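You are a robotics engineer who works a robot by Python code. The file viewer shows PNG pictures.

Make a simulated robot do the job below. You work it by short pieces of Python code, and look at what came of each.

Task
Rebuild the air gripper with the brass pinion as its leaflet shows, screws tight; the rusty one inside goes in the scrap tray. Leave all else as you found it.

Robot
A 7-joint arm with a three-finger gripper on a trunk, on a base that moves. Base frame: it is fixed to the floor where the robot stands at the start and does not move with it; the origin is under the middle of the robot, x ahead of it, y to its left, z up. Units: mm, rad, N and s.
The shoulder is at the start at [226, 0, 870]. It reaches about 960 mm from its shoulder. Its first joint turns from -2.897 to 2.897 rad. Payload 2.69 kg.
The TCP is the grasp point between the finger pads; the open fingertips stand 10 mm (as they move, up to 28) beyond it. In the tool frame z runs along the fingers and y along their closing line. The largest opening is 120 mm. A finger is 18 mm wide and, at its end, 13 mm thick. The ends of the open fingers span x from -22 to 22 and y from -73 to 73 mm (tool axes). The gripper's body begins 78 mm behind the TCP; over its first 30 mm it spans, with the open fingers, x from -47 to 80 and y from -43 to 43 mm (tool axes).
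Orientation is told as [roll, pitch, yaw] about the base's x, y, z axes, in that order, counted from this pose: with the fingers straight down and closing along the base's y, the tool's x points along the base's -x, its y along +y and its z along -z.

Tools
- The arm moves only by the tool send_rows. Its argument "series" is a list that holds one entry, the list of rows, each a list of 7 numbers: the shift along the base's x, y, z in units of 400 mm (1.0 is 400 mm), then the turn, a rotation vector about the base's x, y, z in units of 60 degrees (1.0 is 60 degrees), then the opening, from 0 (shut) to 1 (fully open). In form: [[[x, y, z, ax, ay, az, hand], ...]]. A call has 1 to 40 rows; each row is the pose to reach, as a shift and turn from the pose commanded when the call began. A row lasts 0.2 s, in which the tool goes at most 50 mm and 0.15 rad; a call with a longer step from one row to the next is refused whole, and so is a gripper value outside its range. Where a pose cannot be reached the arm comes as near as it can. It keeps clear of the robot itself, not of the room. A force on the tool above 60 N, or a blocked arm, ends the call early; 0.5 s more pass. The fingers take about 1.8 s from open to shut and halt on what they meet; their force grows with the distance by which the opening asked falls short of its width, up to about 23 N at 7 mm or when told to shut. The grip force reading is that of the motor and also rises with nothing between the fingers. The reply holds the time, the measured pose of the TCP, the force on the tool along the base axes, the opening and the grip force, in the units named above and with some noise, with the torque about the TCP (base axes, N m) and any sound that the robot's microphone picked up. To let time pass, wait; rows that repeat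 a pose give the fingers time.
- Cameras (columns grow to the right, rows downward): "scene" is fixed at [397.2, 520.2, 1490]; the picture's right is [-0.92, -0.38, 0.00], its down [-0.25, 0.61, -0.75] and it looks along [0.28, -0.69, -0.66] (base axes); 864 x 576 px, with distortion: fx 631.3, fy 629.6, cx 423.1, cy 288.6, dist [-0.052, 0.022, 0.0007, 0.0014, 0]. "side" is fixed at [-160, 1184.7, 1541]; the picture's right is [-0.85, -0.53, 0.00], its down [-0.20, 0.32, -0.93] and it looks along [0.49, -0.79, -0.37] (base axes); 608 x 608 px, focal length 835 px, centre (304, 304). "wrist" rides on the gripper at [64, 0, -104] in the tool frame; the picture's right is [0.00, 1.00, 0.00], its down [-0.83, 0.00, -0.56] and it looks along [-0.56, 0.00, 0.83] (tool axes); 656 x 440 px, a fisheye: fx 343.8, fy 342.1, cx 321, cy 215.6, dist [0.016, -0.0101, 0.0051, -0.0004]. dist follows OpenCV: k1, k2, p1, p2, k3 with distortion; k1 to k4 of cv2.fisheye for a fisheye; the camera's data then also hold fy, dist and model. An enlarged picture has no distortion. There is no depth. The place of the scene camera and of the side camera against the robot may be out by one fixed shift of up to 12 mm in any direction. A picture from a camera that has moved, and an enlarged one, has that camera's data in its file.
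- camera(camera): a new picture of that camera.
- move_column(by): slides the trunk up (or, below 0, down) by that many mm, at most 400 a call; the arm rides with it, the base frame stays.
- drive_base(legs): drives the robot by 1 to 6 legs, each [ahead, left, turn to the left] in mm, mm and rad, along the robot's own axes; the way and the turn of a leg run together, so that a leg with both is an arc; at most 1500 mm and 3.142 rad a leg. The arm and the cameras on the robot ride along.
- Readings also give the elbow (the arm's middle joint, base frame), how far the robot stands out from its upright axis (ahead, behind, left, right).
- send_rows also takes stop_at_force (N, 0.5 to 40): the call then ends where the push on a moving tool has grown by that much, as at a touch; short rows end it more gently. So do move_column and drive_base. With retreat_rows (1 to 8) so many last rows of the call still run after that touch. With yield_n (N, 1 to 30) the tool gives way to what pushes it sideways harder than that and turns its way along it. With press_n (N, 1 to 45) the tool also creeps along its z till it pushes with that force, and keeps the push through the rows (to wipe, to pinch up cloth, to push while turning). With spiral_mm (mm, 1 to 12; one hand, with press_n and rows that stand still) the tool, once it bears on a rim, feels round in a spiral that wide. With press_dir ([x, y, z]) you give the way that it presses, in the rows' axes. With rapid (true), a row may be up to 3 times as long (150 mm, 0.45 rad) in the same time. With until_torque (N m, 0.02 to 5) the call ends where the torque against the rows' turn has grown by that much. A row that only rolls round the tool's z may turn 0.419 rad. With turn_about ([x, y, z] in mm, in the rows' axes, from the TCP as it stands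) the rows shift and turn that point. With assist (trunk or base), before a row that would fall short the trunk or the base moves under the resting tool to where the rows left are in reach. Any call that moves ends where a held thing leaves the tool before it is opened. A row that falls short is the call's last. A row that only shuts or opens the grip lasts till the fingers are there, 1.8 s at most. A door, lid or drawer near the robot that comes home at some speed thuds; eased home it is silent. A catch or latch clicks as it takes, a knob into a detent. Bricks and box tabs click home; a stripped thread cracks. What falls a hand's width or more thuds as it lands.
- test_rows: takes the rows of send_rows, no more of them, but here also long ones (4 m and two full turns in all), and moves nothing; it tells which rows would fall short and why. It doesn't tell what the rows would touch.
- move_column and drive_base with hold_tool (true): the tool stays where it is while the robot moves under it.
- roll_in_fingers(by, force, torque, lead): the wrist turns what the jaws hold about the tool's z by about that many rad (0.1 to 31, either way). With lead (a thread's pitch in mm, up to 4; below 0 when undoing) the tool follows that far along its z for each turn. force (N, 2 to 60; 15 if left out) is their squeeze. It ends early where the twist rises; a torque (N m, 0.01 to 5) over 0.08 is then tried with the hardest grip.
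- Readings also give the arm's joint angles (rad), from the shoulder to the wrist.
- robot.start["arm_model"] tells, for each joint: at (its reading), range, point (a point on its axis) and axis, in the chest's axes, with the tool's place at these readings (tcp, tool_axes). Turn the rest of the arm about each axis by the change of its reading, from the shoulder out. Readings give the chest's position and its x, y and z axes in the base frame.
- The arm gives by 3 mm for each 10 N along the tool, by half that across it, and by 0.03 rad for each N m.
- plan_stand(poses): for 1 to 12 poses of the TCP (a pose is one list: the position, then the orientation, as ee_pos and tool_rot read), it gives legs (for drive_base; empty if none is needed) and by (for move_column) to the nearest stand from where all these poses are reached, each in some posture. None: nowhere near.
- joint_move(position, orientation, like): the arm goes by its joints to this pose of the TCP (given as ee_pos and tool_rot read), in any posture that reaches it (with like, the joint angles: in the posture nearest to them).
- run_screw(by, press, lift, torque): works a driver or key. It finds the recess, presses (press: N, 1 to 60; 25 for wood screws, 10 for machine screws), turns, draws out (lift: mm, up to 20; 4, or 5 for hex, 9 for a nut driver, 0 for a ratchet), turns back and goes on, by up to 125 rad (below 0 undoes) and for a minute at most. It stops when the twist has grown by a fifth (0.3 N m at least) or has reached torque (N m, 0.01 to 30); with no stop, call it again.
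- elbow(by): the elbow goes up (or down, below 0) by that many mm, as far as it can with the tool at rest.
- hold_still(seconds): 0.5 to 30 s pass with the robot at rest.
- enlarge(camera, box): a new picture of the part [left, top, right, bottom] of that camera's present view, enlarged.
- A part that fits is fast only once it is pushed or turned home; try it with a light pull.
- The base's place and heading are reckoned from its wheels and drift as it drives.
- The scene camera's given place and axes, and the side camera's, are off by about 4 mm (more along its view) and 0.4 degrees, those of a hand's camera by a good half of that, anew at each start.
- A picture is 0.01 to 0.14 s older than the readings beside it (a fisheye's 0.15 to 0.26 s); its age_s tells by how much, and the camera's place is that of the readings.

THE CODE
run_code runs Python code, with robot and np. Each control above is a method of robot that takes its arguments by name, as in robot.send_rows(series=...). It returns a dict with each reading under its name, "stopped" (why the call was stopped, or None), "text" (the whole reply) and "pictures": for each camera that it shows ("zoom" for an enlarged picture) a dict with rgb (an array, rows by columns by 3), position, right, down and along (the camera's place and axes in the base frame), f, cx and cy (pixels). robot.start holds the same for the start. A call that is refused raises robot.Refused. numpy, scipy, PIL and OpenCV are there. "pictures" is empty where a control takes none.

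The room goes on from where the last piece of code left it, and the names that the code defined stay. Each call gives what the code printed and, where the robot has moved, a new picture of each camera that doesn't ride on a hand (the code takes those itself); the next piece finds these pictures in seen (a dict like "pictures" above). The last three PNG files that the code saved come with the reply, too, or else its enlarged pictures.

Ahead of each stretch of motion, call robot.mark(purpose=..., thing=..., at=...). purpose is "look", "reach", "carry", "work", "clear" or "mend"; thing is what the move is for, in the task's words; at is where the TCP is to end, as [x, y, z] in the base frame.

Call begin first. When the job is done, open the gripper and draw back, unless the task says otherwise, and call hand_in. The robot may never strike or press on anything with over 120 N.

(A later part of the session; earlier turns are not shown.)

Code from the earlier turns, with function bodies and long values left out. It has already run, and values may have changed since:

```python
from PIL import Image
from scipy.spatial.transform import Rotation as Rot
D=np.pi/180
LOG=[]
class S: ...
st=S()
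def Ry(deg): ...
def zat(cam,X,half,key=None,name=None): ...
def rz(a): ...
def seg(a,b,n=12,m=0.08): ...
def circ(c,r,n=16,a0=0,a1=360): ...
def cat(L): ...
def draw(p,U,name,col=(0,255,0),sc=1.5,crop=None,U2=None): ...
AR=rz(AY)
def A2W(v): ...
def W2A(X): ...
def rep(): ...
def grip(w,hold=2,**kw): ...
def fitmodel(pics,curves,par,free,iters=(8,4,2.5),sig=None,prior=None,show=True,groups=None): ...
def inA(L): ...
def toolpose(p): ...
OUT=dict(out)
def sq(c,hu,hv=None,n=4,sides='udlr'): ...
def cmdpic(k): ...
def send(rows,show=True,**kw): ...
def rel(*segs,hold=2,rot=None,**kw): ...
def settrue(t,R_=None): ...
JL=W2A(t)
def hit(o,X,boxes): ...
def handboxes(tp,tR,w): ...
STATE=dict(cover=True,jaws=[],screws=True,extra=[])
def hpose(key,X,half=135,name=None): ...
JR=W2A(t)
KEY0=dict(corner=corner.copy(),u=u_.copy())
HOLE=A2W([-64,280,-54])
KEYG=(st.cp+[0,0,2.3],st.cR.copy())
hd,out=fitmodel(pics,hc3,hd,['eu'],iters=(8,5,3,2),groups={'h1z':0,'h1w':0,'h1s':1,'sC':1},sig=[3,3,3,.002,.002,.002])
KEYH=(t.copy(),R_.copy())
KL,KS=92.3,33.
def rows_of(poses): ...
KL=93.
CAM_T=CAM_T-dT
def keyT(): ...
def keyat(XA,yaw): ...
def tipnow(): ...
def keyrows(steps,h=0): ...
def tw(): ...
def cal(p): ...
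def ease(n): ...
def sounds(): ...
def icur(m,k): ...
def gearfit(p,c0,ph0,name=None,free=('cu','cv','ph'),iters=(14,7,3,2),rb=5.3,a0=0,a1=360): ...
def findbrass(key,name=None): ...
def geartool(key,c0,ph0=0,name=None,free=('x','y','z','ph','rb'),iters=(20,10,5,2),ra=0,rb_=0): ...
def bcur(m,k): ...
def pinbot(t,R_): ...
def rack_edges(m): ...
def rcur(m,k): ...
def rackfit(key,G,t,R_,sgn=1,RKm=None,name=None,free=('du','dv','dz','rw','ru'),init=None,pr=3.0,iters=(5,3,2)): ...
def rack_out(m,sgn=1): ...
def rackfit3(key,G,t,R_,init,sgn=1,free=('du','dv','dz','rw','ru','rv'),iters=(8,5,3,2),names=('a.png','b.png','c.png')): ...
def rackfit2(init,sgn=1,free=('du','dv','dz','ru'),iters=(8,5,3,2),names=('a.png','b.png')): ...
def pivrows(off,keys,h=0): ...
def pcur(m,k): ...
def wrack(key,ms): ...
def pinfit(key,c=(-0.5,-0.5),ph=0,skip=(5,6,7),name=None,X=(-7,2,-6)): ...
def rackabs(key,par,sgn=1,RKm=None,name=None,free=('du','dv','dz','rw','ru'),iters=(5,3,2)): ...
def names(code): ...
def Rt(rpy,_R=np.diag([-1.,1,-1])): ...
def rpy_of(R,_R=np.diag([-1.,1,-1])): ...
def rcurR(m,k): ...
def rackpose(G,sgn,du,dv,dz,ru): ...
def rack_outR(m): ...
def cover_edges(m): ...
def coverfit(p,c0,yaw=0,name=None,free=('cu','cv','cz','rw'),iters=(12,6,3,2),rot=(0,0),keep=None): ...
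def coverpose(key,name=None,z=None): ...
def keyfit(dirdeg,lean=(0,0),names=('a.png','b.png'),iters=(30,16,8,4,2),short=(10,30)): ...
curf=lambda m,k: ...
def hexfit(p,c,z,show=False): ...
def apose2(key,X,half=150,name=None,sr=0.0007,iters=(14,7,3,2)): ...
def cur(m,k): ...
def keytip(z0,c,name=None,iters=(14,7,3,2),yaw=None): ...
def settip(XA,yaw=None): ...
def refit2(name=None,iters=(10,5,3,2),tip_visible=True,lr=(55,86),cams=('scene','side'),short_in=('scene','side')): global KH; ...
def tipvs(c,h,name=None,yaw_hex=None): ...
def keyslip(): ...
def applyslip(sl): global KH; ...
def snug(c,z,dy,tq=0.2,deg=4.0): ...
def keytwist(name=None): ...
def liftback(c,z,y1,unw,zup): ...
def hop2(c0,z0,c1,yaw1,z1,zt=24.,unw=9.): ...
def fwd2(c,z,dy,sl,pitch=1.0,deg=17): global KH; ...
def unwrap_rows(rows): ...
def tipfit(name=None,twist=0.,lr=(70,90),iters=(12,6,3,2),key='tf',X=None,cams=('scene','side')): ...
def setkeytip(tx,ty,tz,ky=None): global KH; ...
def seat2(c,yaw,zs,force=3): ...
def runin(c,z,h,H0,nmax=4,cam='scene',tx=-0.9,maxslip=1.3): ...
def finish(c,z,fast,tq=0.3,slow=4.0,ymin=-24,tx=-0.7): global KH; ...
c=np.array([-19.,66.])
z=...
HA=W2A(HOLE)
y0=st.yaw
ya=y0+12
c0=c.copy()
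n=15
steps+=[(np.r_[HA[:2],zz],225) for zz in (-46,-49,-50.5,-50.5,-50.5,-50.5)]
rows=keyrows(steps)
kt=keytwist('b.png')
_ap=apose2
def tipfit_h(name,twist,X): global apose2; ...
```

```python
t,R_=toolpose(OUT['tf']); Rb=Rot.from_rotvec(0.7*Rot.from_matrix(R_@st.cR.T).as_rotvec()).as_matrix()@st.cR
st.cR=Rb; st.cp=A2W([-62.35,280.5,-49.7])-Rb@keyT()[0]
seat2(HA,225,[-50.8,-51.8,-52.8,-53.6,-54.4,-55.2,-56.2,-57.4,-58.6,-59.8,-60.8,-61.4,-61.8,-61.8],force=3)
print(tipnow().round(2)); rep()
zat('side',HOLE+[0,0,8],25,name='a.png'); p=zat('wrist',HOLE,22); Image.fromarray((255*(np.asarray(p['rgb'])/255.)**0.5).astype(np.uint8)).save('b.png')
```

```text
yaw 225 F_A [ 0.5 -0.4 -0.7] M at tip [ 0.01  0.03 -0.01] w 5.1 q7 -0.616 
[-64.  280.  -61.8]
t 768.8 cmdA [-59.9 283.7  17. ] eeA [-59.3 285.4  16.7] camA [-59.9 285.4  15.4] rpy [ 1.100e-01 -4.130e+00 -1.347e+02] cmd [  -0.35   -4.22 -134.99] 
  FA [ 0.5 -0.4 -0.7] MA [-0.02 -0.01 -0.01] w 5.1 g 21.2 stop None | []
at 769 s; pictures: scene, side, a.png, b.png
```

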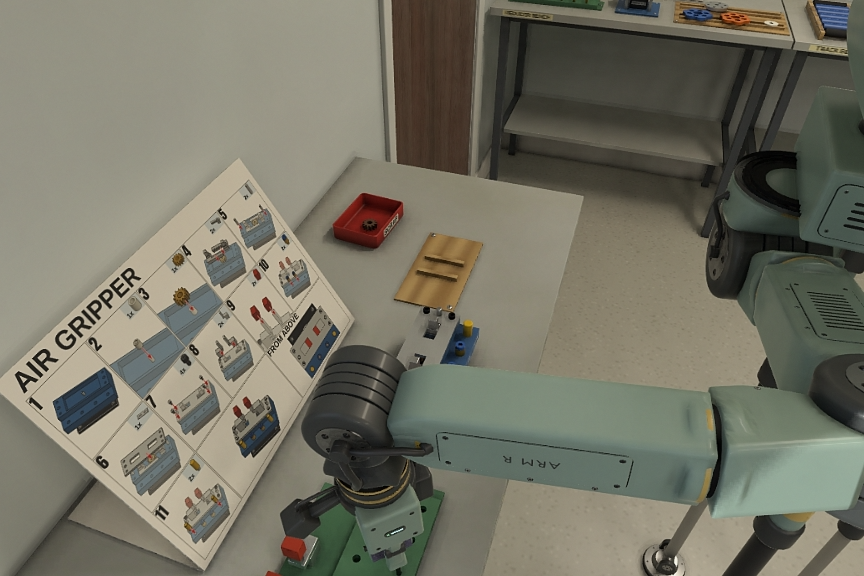

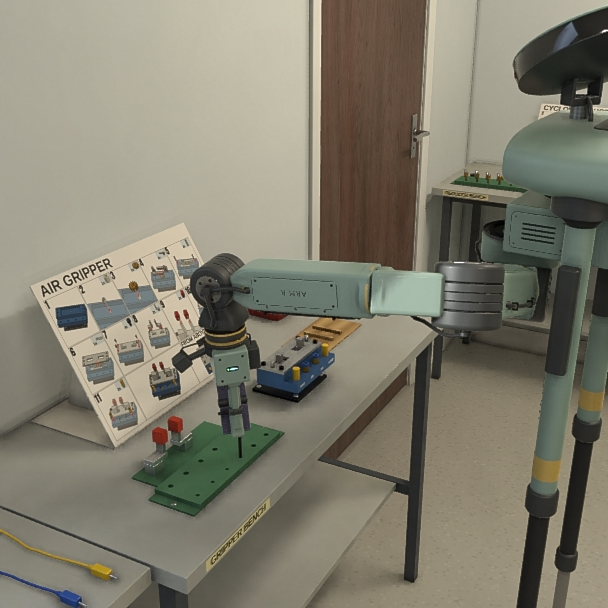

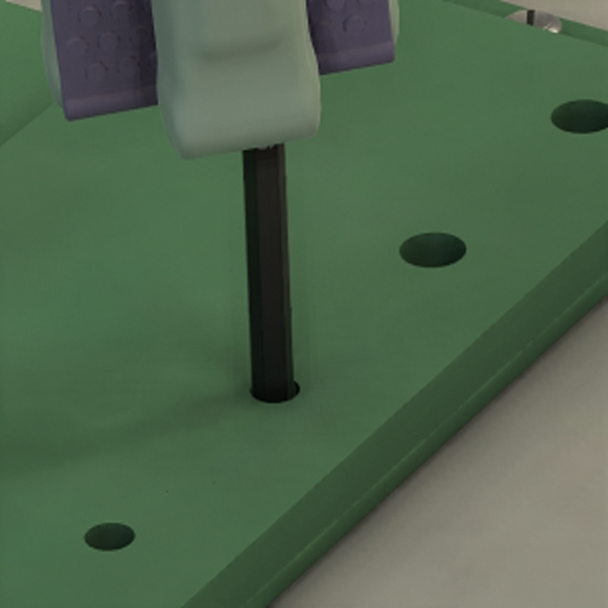

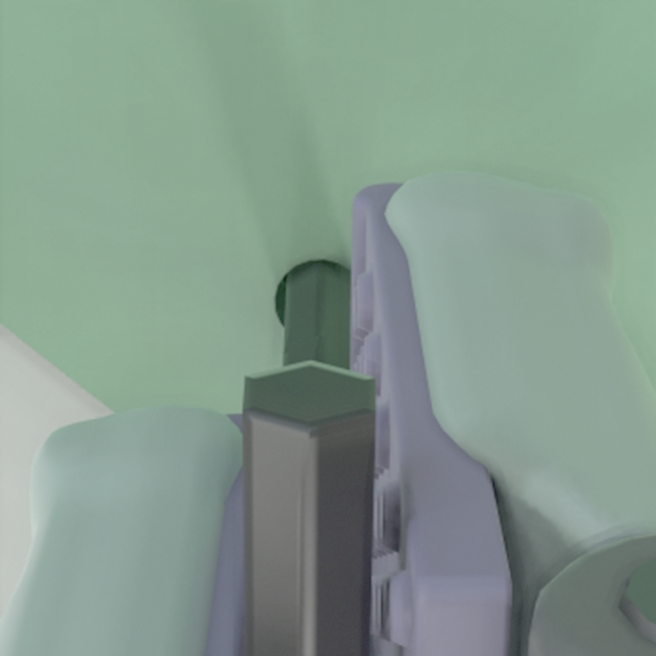

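```python
off=np.array([-64,280,-58.])-W2A(st.cp); ax=np.array([-np.sin(41.4*D),np.cos(41.4*D),0])
rows=pivrows(off,[((0,0,-0.4),ax*6,4)],h=0)
rows+= [rows[-1][:6]+[26/120]]*2
robot.mark(purpose='clear',thing='hex key',at=[float(x) for x in st.cp+np.array(rows[-1][:3])*400])
send(rows); print(sounds())
ko,kR=keyfit(45,lean=tuple(ax[:2]*7))
```

```text
t 770.5 cmdA [-54.  288.8  15.6] eeA [-54.  289.9  13.6] camA [-53.9 289.2  13.7] rpy [   0.    -10.03 -134.82] cmd [  -0.35  -10.22 -134.99] 
  FA [-0.4 -0.1  0. ] MA [-0.03  0.01  0.  ] w 25.9 g 0.1 stop None | []
[]
s n 15 / 48 med px 0.92 corr 
d n 21 / 56 med px 0.91 corr 
{'kx': 541.303, 'ky': 247.75, 'kz': 812.02, 'ka': 0.134, 'kb': 0.017, 'kc': 0.338}
corner [-56.32 278.    30.45] lean 5.3523354530678064 dir 64.77788134968465 out of plane -5.186885510968235
axis in A [ 0.0903 -0.0235  0.9956]
at 771 s; pictures: scene, side, a.png, b.png
```

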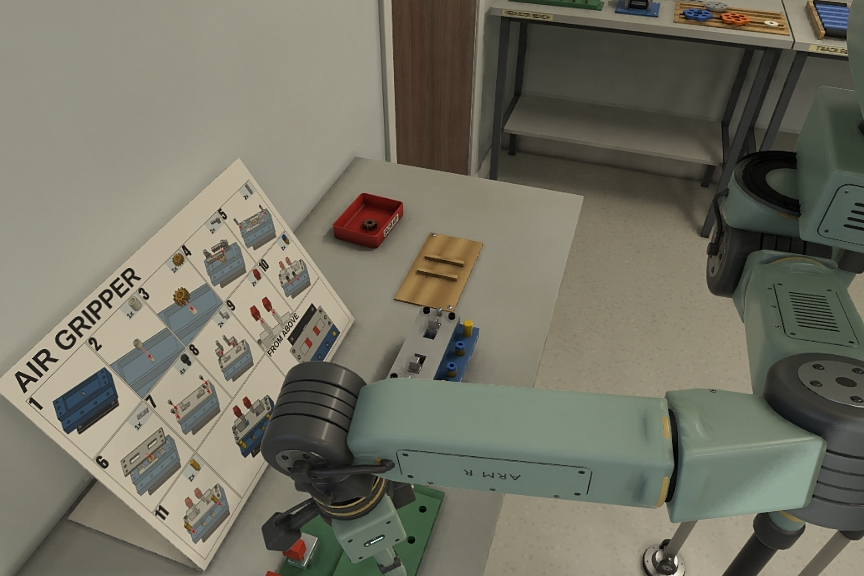

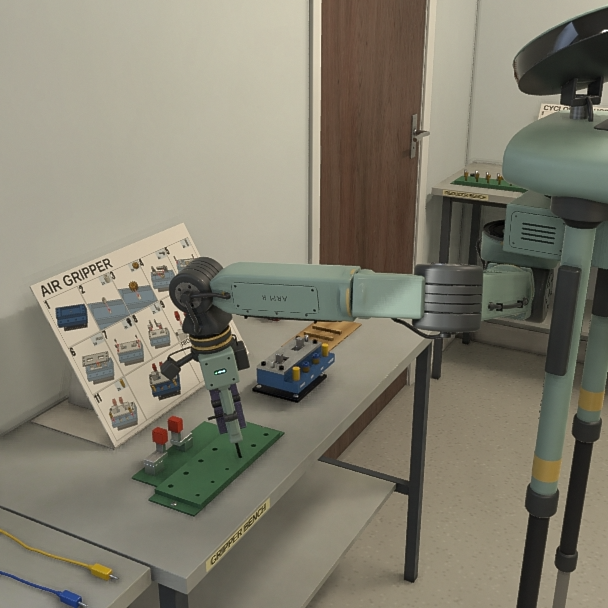

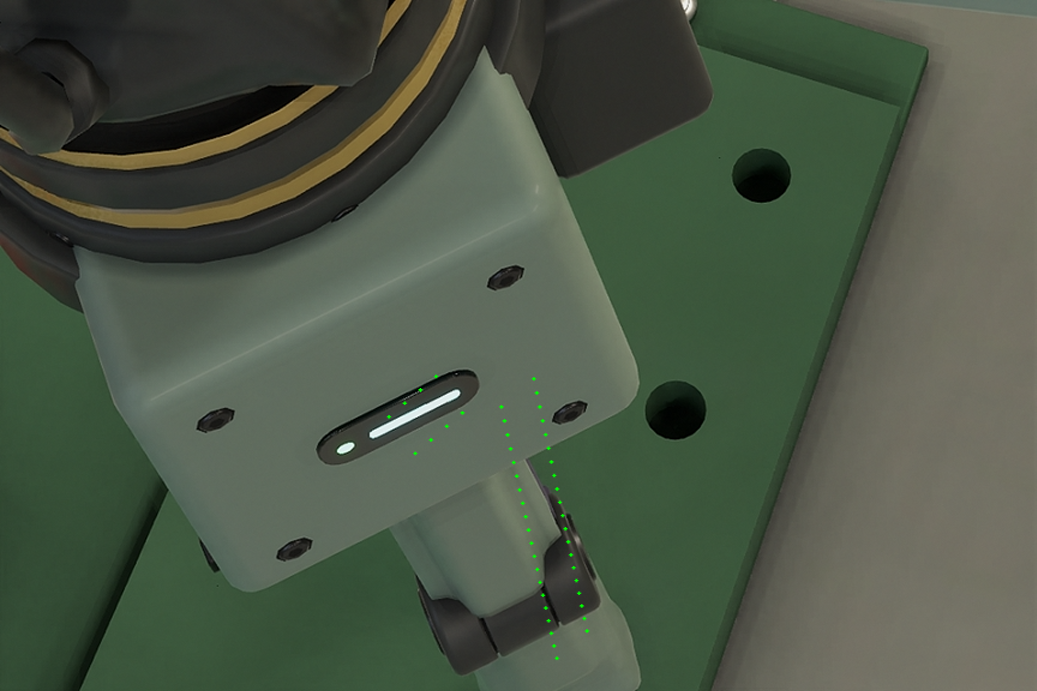

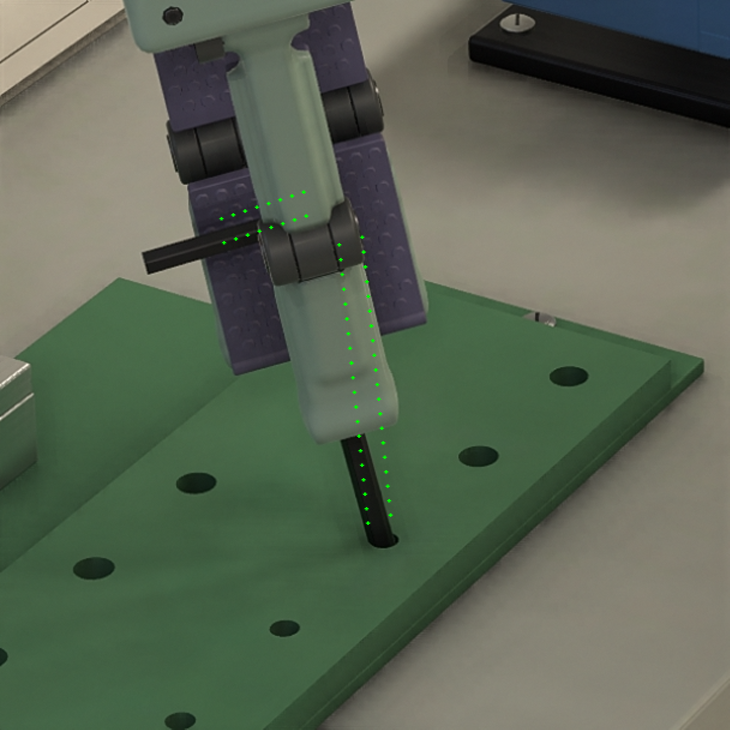

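```python
p=zat('wrist',st.cp+st.cR@np.array([5,0,20]),60); Image.fromarray((255*(np.asarray(p['rgb'])/255.)**0.6).astype(np.uint8)).save('a.png')
zat('side',A2W([41,330,-30]),55,name='b.png')
for i in list(range(8,27)):
    l=LOG[i]; print(i,l['time_s'],W2A(l['ee_pos']).round(1),(np.array(l['tool_rot'])/D).round(1),l['gripper_width'],l['force'],(l['stopped'] or '')[:30])
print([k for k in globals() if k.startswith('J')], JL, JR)
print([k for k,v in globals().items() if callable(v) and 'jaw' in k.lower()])
```

```text
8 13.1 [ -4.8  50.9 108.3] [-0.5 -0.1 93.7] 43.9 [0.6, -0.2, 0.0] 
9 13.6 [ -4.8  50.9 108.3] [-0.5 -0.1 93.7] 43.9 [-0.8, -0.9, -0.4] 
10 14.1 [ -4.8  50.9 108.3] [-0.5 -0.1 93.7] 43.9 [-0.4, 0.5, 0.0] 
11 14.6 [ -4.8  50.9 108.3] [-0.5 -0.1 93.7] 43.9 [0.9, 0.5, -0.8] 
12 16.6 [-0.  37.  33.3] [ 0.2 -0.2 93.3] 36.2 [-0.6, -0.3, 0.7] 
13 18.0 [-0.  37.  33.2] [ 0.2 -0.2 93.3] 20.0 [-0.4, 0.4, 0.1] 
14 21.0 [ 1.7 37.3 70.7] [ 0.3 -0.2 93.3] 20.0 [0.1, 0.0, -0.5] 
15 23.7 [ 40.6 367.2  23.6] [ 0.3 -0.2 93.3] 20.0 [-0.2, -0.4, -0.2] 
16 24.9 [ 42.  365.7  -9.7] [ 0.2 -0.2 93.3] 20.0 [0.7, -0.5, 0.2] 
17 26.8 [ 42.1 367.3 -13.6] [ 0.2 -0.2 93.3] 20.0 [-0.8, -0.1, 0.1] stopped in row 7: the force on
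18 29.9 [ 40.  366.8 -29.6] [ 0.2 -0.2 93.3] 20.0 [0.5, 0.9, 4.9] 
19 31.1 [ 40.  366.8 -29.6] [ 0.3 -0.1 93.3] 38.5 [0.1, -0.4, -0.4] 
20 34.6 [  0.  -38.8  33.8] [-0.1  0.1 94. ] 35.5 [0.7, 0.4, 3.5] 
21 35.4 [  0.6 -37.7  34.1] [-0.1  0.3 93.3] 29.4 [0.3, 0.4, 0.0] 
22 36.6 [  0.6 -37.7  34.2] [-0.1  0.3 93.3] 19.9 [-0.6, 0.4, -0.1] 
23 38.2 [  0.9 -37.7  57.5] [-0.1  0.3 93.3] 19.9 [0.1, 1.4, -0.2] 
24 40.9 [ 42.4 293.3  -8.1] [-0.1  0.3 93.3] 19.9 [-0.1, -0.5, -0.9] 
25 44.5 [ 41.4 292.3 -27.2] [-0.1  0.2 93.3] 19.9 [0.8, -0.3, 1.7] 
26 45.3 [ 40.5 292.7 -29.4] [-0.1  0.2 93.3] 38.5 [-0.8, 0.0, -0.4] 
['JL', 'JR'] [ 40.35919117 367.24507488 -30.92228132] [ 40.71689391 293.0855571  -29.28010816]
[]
at 771 s; pictures: a.png, b.png
```

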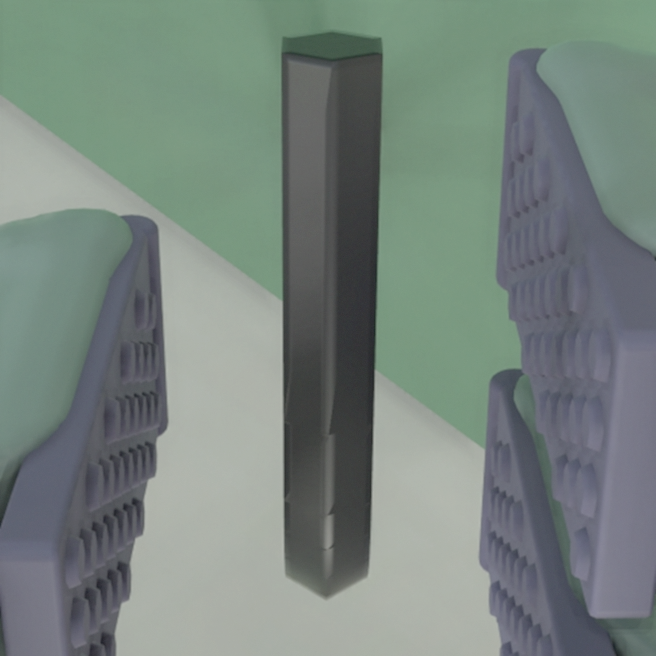

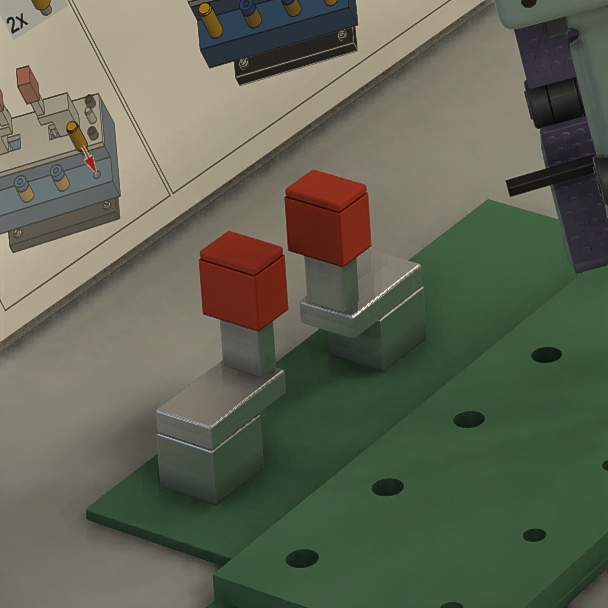

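```python
pA=W2A(st.cp); up=-(AR.T@st.cR[:,2]); Ra=st.cR
def path_poses(fun,n): return [fun(s_) for s_ in ease(n)]
from scipy.interpolate import PchipInterpolator as PC
def spline(keys,n):
    """keys: (s, position in A, yaw, tilt rotvec weight, opening)"""
    S=[k[0] for k in keys]; P_=PC(S,[k[1] for k in keys]); Y_=PC(S,[k[2] for k in keys]); W_=PC(S,[k[3] for k in keys]); H_=PC(S,[k[4] for k in keys])
    tilt=Rot.from_matrix(Ry(keys[0][2]).T@st.cR).as_rotvec()
    return [(A2W(P_(s_)),Ry(float(Y_(s_)))@Rot.from_rotvec(tilt*float(W_(s_))).as_matrix(),float(H_(s_))) for s_ in np.arange(1,n+1)/n]
P=spline([(0,pA,225,1,26),(0.12,pA+up*26,225,1,26),(0.24,pA+up*58,224,0.9,28),(0.48,(2,296,80),155,0.3,36),(0.72,(38,293,58),95,0,38),(0.86,(40.8,292,22),93.6,0,38),(1,(40.8,292,2),93.6,0,38)],20)
for p_,R_,h_ in P: print(W2A(p_).round(0),(rpy_of(R_)/D).round(0),round(h_))
rows=rows_of(P+[P[-1]]*3); print(robot.test_rows(series=[unwrap_rows(rows)])['text'])
```

```text
[-53. 290.  26.] [  -0.  -10. -135.] 26
[-51. 291.  37.] [  -0.  -10. -135.] 26
[-50. 293.  50.] [  -0.  -10. -135.] 26
[-48. 295.  66.] [  -0.  -10. -135.] 27
[-45. 295.  73.] [  -0.   -9. -136.] 28
[-39. 296.  76.] [  -0.   -8. -144.] 30
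[-28. 296.  78.] [  -0.   -7. -159.] 32
[-16. 296.  79.] [  -0.   -5. -178.] 34
[ -4. 296.  80.] [ -0.  -4. 164.] 35
[  6. 296.  80.] [ -0.  -3. 149.] 36
[ 15. 296.  78.] [ -0.  -2. 134.] 37
[ 24. 295.  73.] [ -0.  -1. 118.] 37
[ 32. 294.  67.] [ -0.  -0. 104.] 38
[ 37. 293.  61.] [-0. -0. 96.] 38
[ 39. 293.  52.] [ 0.  0. 95.] 38
[ 40. 292.  38.] [ 0.  0. 94.] 38
[ 41. 292.  24.] [ 0.  0. 94.] 38
[ 41. 292.  15.] [ 0.  0. 94.] 38
[ 41. 292.   7.] [ 0.  0. 94.] 38
[ 41. 292.   2.] [ 0.  0. 94.] 38
every row is in reach
at 771 s; pictures: scene, side
```

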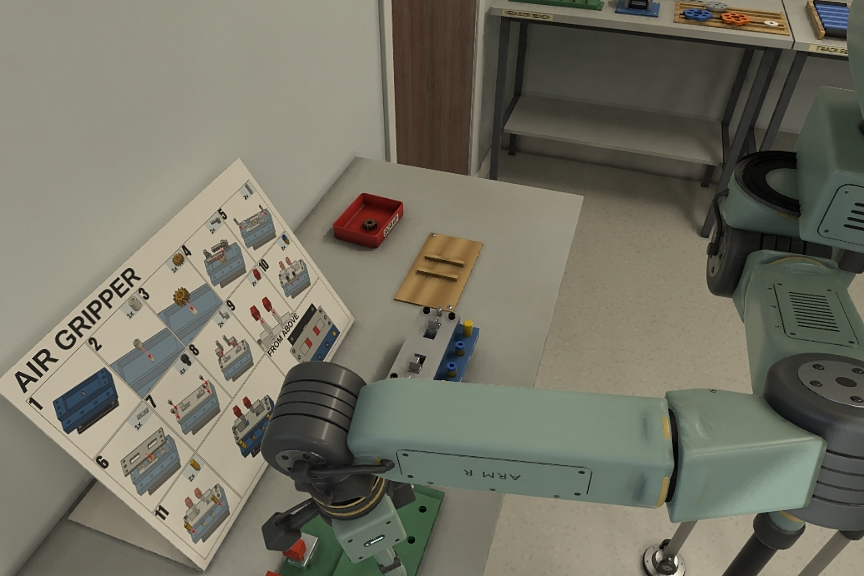

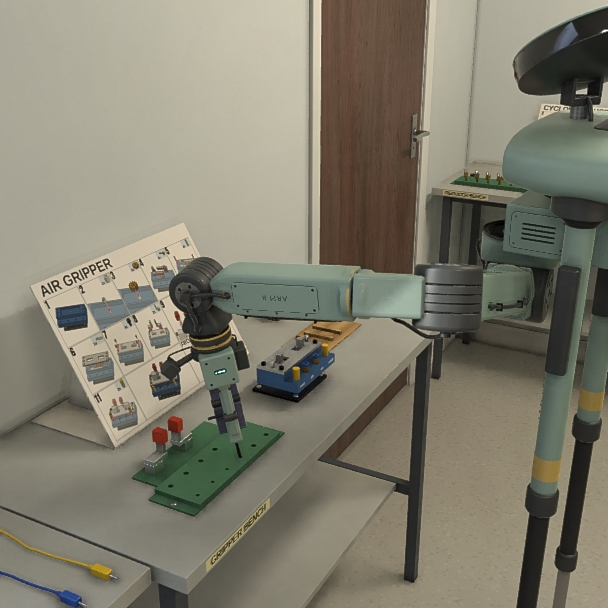

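```python
robot.mark(purpose='reach',thing='right jaw',at=[float(x) for x in A2W([40.8,292,-28])])
send(rows,rapid=True); print(sounds())
t,R_=hpose('jr1',(20,270,-56),150,'a.png')
zat('side',A2W([41,300,-25]),60,name='b.png')
ko,kR=keyfit(45,lean=tuple(ax[:2]*12),names=(None,'c.png'))
```

```text
t 775.2 cmdA [ 40.8 292.    2. ] eeA [ 40.3 293.6   1.3] camA [ 42.6 293.1   1.1] rpy [0.000e+00 6.000e-02 9.368e+01] cmd [ 0.   0.  93.6] 
  FA [ 0.1 -0.5 -0.2] MA [ 0.04 -0.03 -0.01] w 38.2 g 0.0 stop None | []
[]
jr1 n 52 / 86 med px 0.46 corr [ 0.8146 -0.1882 -2.9727 -0.0036 -0.011   0.004 ]
TRUE [ 40.69 292.43  -0.55] [ 0.66 -0.31 93.43]
s n 48 / 48 med px 0.52 corr 
d n 56 / 56 med px 0.17 corr 
{'kx': 541.424, 'ky': 247.682, 'kz': 811.696, 'ka': 0.002, 'kb': -0.012, 'kc': 0.006}
corner [-51.72 291.62  28.81] lean 11.446599838228618 dir 45.27388632961065 out of plane 0.4288109721839085
axis in A [0.143  0.1376 0.9801]
at 775 s; pictures: scene, side, a.png, b.png, c.png
```

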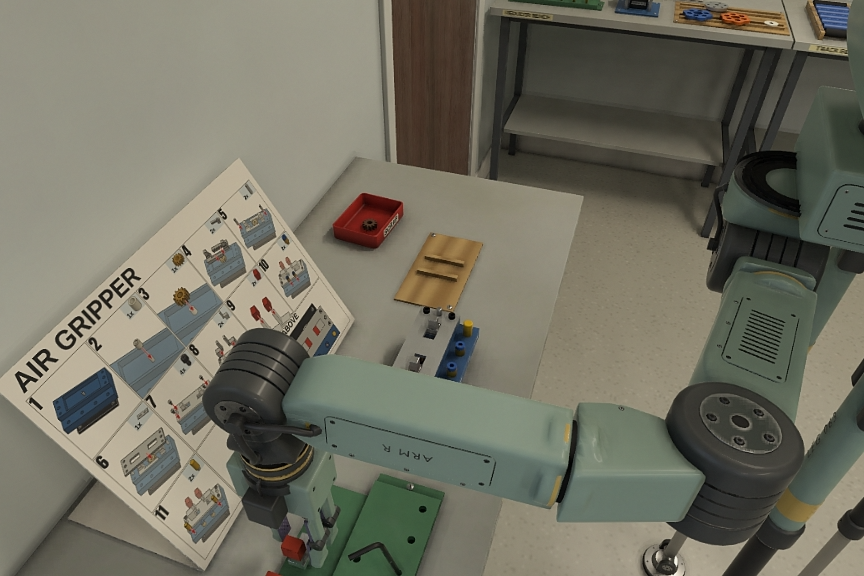

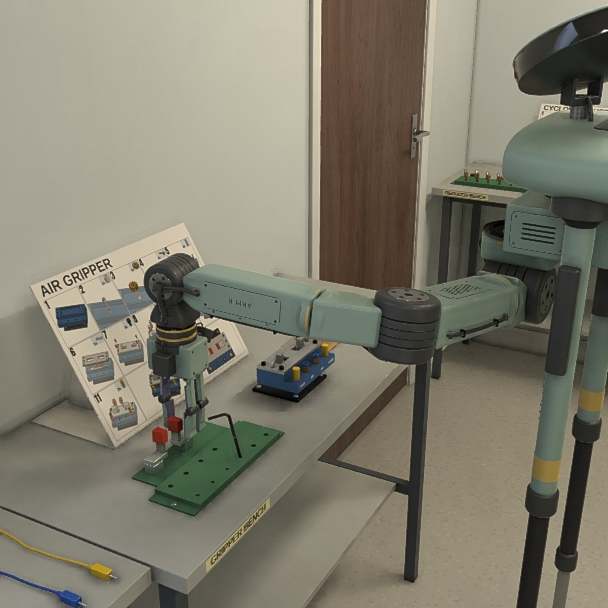

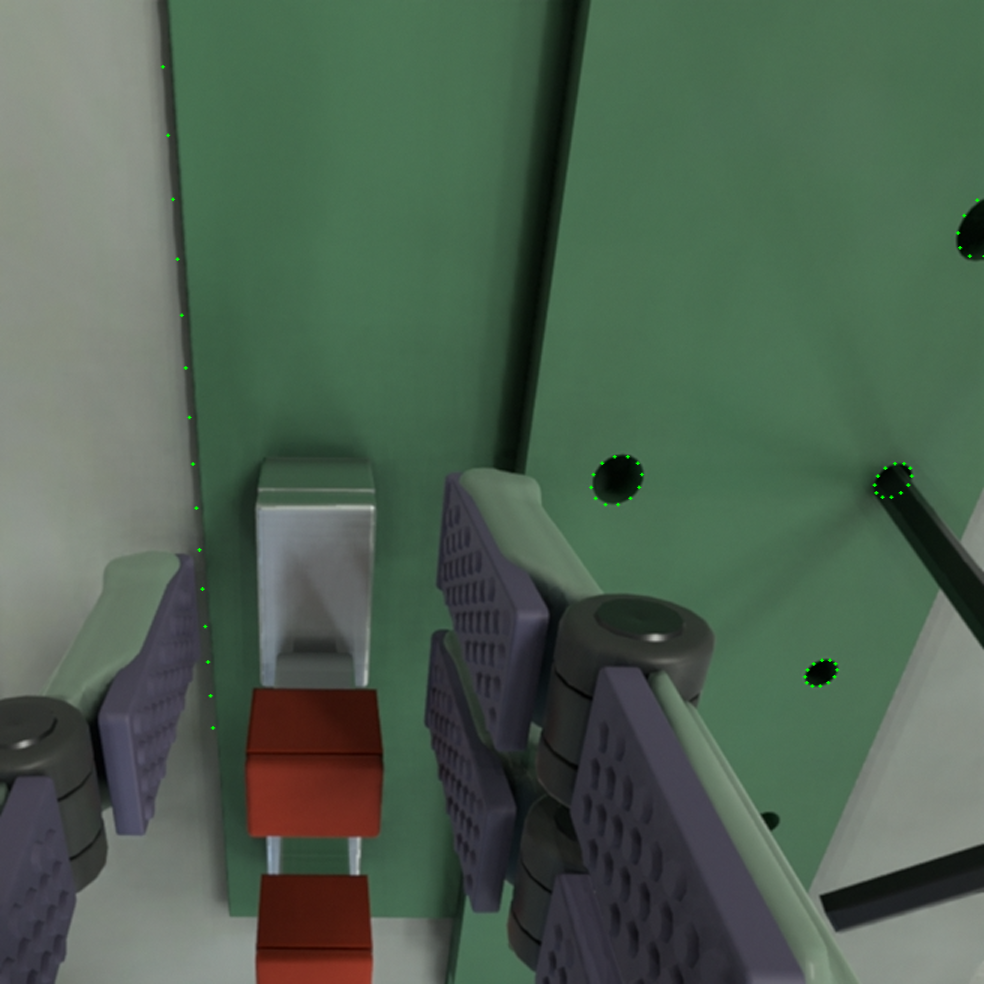

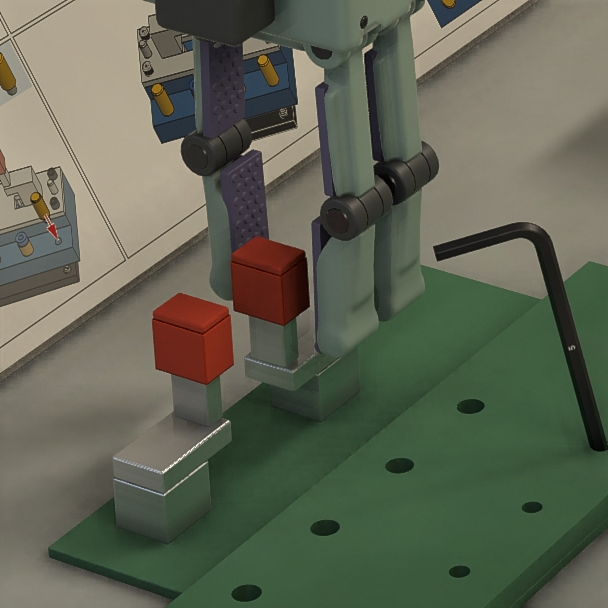

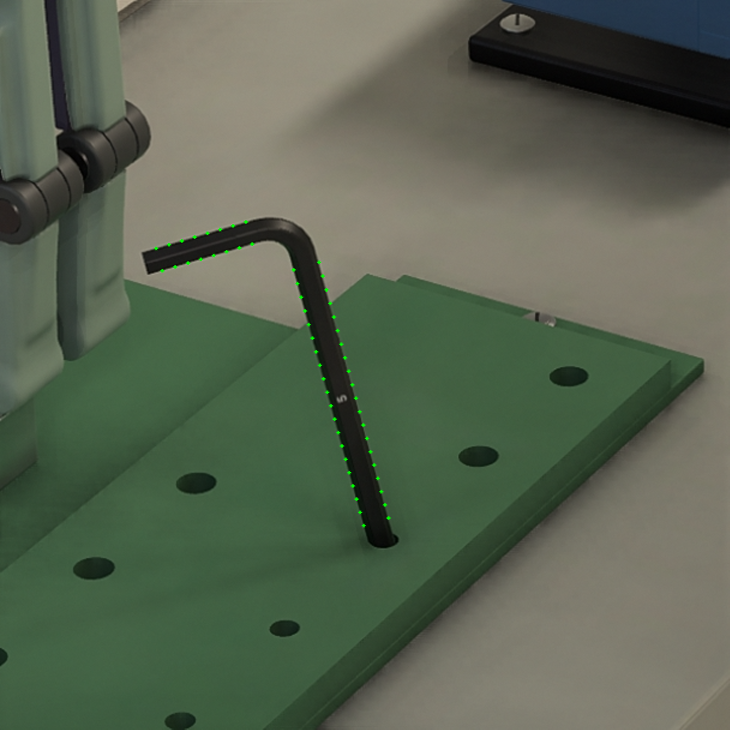

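```python
ps=cal(zat('side',A2W([41,330,-28]),52,'js')); 
def onu(p,px,u):
    d=p['along']+p['right']*(px[0]-p['cx'])/p['f']+p['down']*(px[1]-p['cy'])/p['f']; o=W2A(p['position']); d=AR.T@d; return o+d*(u-o[0])/d[0]
Image.fromarray((255*(np.asarray(ps['rgb'])/255.)**0.6).astype(np.uint8)).resize((1216,1216),Image.BICUBIC).save('a.png')
```

```text
at 775 s; pictures: a.png
```

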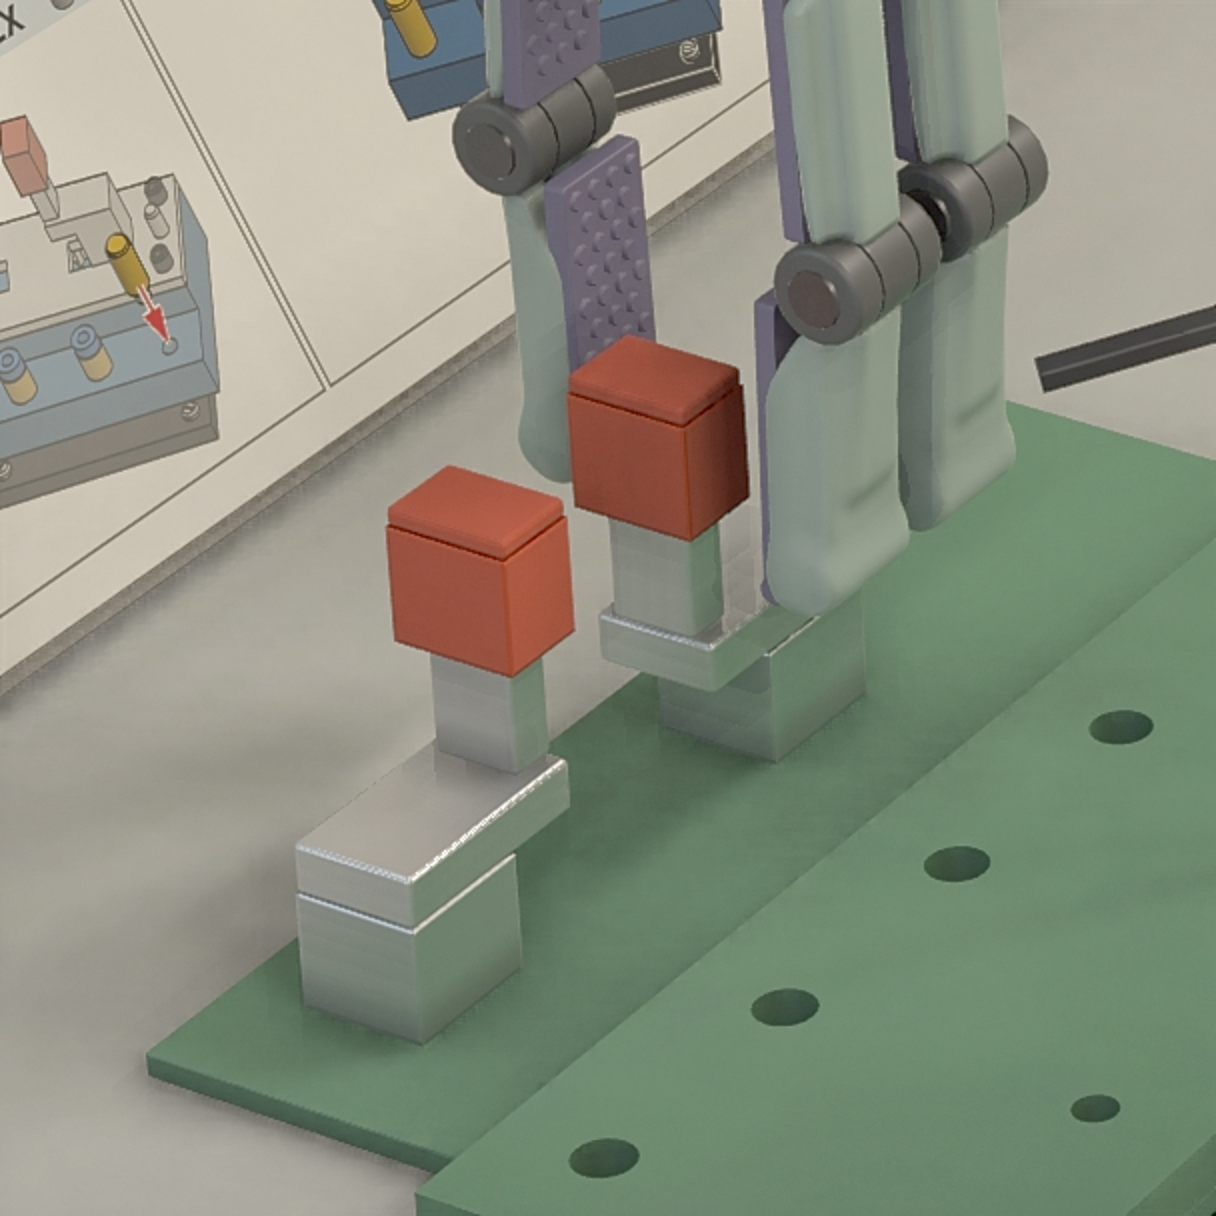

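```python
for nm,px in dict(botL=(304,1005),bot=(422,1043),botfar=(522,964),bodytop=(413,931),platetop=(411,880),platefar=(568,760),platefarb=(569,803),capb=(512,675),capbf=(574,630),capt=(507,562),captop=(505,543),rbot=(775,760),rbotf=(866,692),rplate=(712,647),rcapb=(691,540),rcapbf=(749,490)).items():
    print(nm,onu(ps,np.array(px)/2-0.25,50.9 if nm=='botL' else 30.9).round(1))
print(onu(ps,np.array((395,641))/2,50.9))
```

```text
botL [ 50.9 380.3 -62.6]
bot [ 30.9 380.3 -62.4]
botfar [ 30.9 358.4 -62.5]
bodytop [ 30.9 380.4 -44.7]
platetop [ 30.9 380.  -37. ]
platefar [ 30.9 345.5 -37.2]
platefarb [ 30.9 346.  -43.8]
capb [ 30.9 356.1 -18.2]
capbf [ 30.9 342.3 -18.5]
capt [ 30.9 355.4  -1. ]
captop [ 30.9 355.6   2. ]
rbot [ 30.9 299.9 -62.2]
rbotf [ 30.9 277.9 -62.9]
rplate [ 30.9 312.5 -37. ]
rcapb [ 30.9 315.7 -18.3]
rcapbf [ 30.9 302.  -17.4]
[ 50.9        355.69548379 -18.91634398]
at 775 s; pictures: none, as the robot has not moved
```

```python
JD=dict(ha=10.,hb=11.,zb=18.,zp=25.,lp=24.,ca=10.,c0=13.5,c1=26.5,z0=44.,z1=61.)
def jboxes(m):
    return [([-m['ha'],-m['hb'],0],[m['ha'],m['hb'],m['zb']]),([-m['ha'],-m['hb'],m['zb']],[m['ha'],m['lp'],m['zp']]),([-7,16,m['zp']],[7,24,m['z0']]),([-m['ca'],m['c0'],m['z0']],[m['ca'],m['c1'],m['z1']]),([-m['ca']+.5,m['c0']+.5,m['z1']],[m['ca']-.5,m['c1']-.5,m['z1']+3])]
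def jedges_local(m):
    ha,hb,zb,zp,lp,ca,c0,c1,z0,z1=[m[k] for k in('ha','hb','zb','zp','lp','ca','c0','c1','z0','z1')]; L=[]
    L+=sq([0,0,0],ha,hb,n=6)
    for sa in(-1,1):
        for sb in(-1,1): L.append(seg([sa*ha,sb*hb,0],[sa*ha,sb*hb,zb],5,.15))
        L.append(seg([sa*ha,-hb,zp],[sa*ha,lp,zp],8,.1)); L.append(seg([sa*ha,hb,zb],[sa*ha,lp,zb],3,.25))
        for b_ in(c0,c1): L.append(seg([sa*ca,b_,z0],[sa*ca,b_,z1],5,.15))
    L.append(seg([-ha,-hb,zp],[ha,-hb,zp],6,.2)); L.append(seg([-ha,lp,zb],[ha,lp,zb],5,.2))
    L+=sq([0,(c0+c1)/2,z0],ca,(c1-c0)/2,n=5)+sq([0,(c0+c1)/2,z1],ca,(c1-c0)/2,n=5)
    return cat(L)
def jawframe(u,v,z,s,rv=(0,0,0)):
    return A2W([u,v,z]),AR@Rot.from_rotvec(np.array(rv)*D).as_matrix()@(np.eye(3) if s>0 else rz(np.pi))
def jedges(m,F): X,T=jedges_local(m); return X@F[1].T+F[0],T@F[1].T
def jB(m,F): return [(F[1],F[0],np.array(lo)+.15,np.array(hi)-.15) for lo,hi in jboxes(m)]
pw=cmdpic('jr1'); pw['position']=st.cp+pw['tR']@CAM_T
pics={'w':pw,'d':ps}; m0=dict(JD,ru=40.9,rv=289.9,lu=40.9,lv=369.9,jz=-62.,rr=0.,lr=0.)
def frames(m): return [jawframe(m['ru'],m['rv'],m['jz'],1,(0,0,m['rr'])),jawframe(m['lu'],m['lv'],m['jz'],-1,(0,0,m['lr']))]
def raw(m,k):
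    L=[jedges(m,F) for F in frames(m)]; L.append(inA([circ([hd['u1'],hd['v0']+40*i,-54],hd['rs'] if i>=0 else hd['rl'],12) for i in (-2,-1,1,2,3)]+[circ([hd['u2'],hd['v0']+40*i,-54],hd['rl'],12) for i in range(4)])); return cat(L)
V={k:~hit(p['position'],raw(m0,k)[0],sum([jB(m0,F) for F in frames(m0)],[])+handboxes(st.cp,st.cR,38)) for k,p in pics.items()}
m,out=fitmodel(pics,lambda m,k:tuple(a_[V[k]] for a_ in raw(m,k)),m0,list(JD)+['ru','rv','lu','lv','jz','rr','lr'],iters=(10,6,3,2),groups={'w':0,'d':1},sig=[1.5,1.5,1.5,.0012,.0012,.0012],prior={'jz':(-62,.2),'ru':(40.9,.3),'lu':(40.9,.3),'rv':(289.9,.3),'lv':(369.9,.3)})
t,R_=toolpose(out['w']); print(W2A(t).round(2),(rpy_of(R_)/D).round(2))
draw(out['w'],out['w']['U'],'a.png'); draw(out['d'],out['d']['U'],'b.png',sc=1.8)
```

```text
w n 89 / 108 med px 0.17 corr [ 0.1722  0.1467 -0.1318 -0.0003  0.0005  0.0005]
d n 205 / 258 med px 0.12 corr [ 9.7390e-01 -1.4811e+00 -1.2830e-01 -2.0000e-04 -2.0000e-04 -6.0000e-04]
{'ha': 9.928, 'hb': 11.08, 'zb': 17.851, 'zp': 24.766, 'lp': 24.001, 'ca': 9.979, 'c0': 13.142, 'c1': 26.972, 'z0': 43.545, 'z1': 61.49, 'ru': 40.824, 'rv': 289.604, 'lu': 40.762, 'lv': 370.044, 'jz': -61.37, 'rr': -0.451, 'lr': 0.221}
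[ 41.   292.39   2.03] [ 2.000e-02 -8.000e-02  9.363e+01]
at 775 s; pictures: a.png, b.png
```

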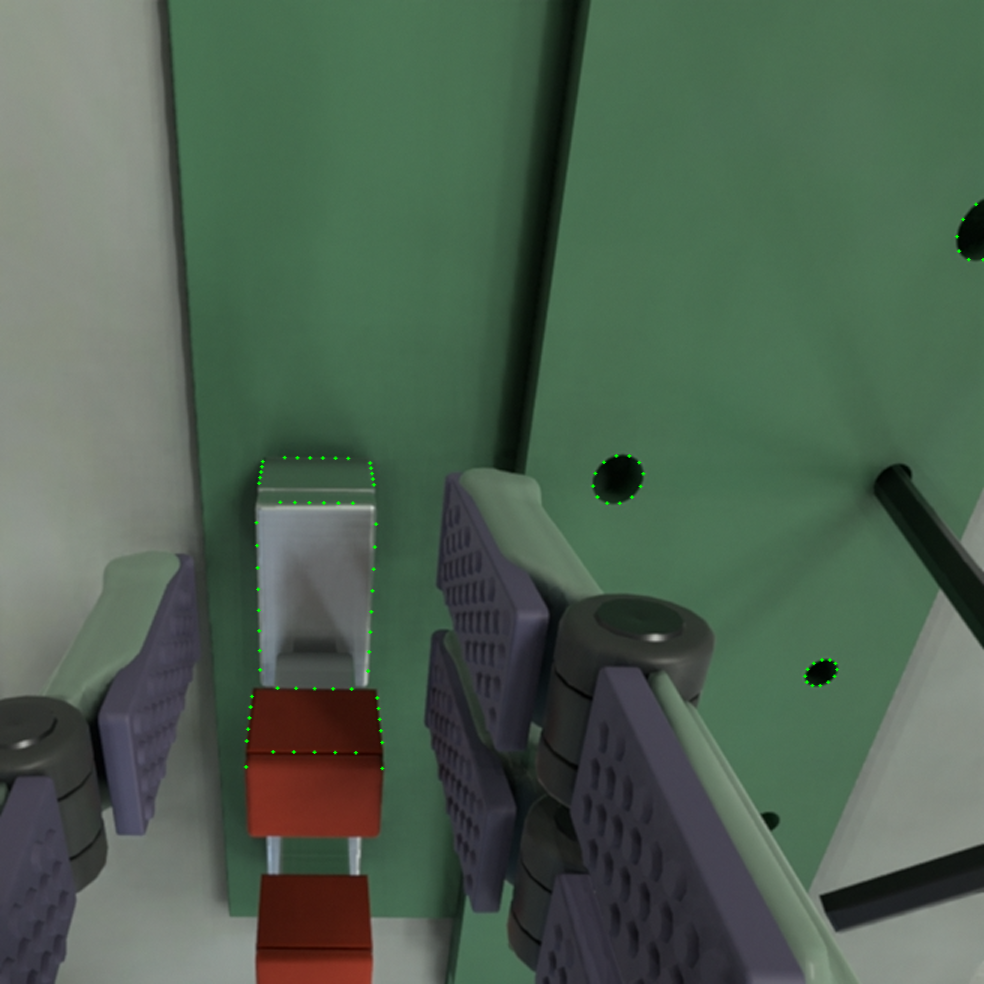

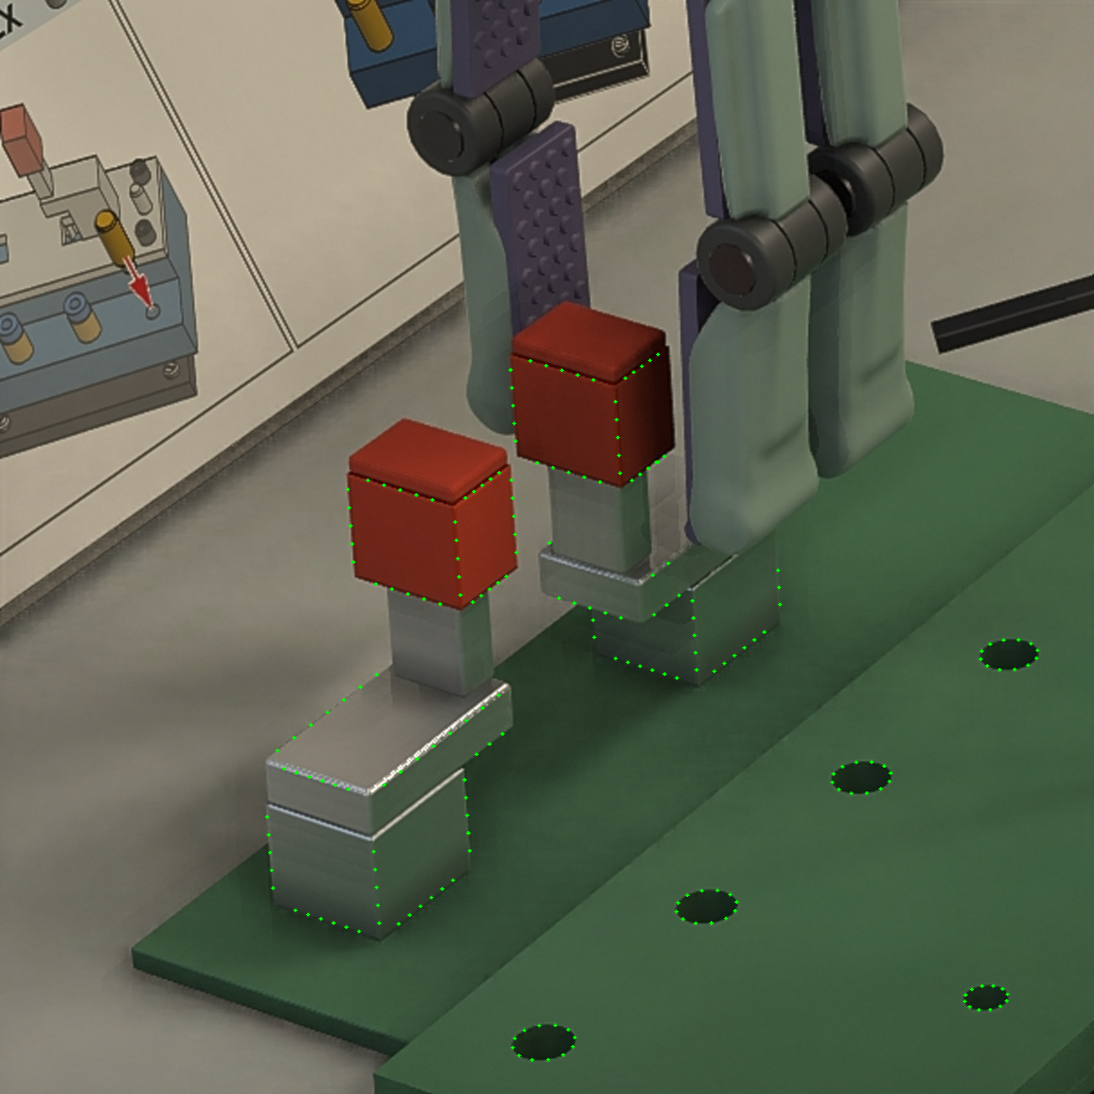

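```python
JD={k:float(m[k]) for k in JD}; JFIT=dict(m)
settrue(t,Ry(93.6))
d=np.array([40.8,292.1,-27.0])-W2A(t)
rel((d*0.75,8,32),(d,4,27),hold=0,rot=(0,0,-0.3),show=False)
grip(0,hold=1)
```

```text
t 777.7 cmdA [ 40.8 292.1 -27. ] eeA [ 40.5 293.2 -28.1] camA [ 42.6 294.4 -29.3] rpy [6.000e-02 0.000e+00 9.333e+01] cmd [ 0.   0.  93.3] 
  FA [-0.2 -0.1  0. ] MA [-0.04  0.03 -0.03] w 20.1 g 22.9 stop None | []
at 778 s; pictures: scene, side
```

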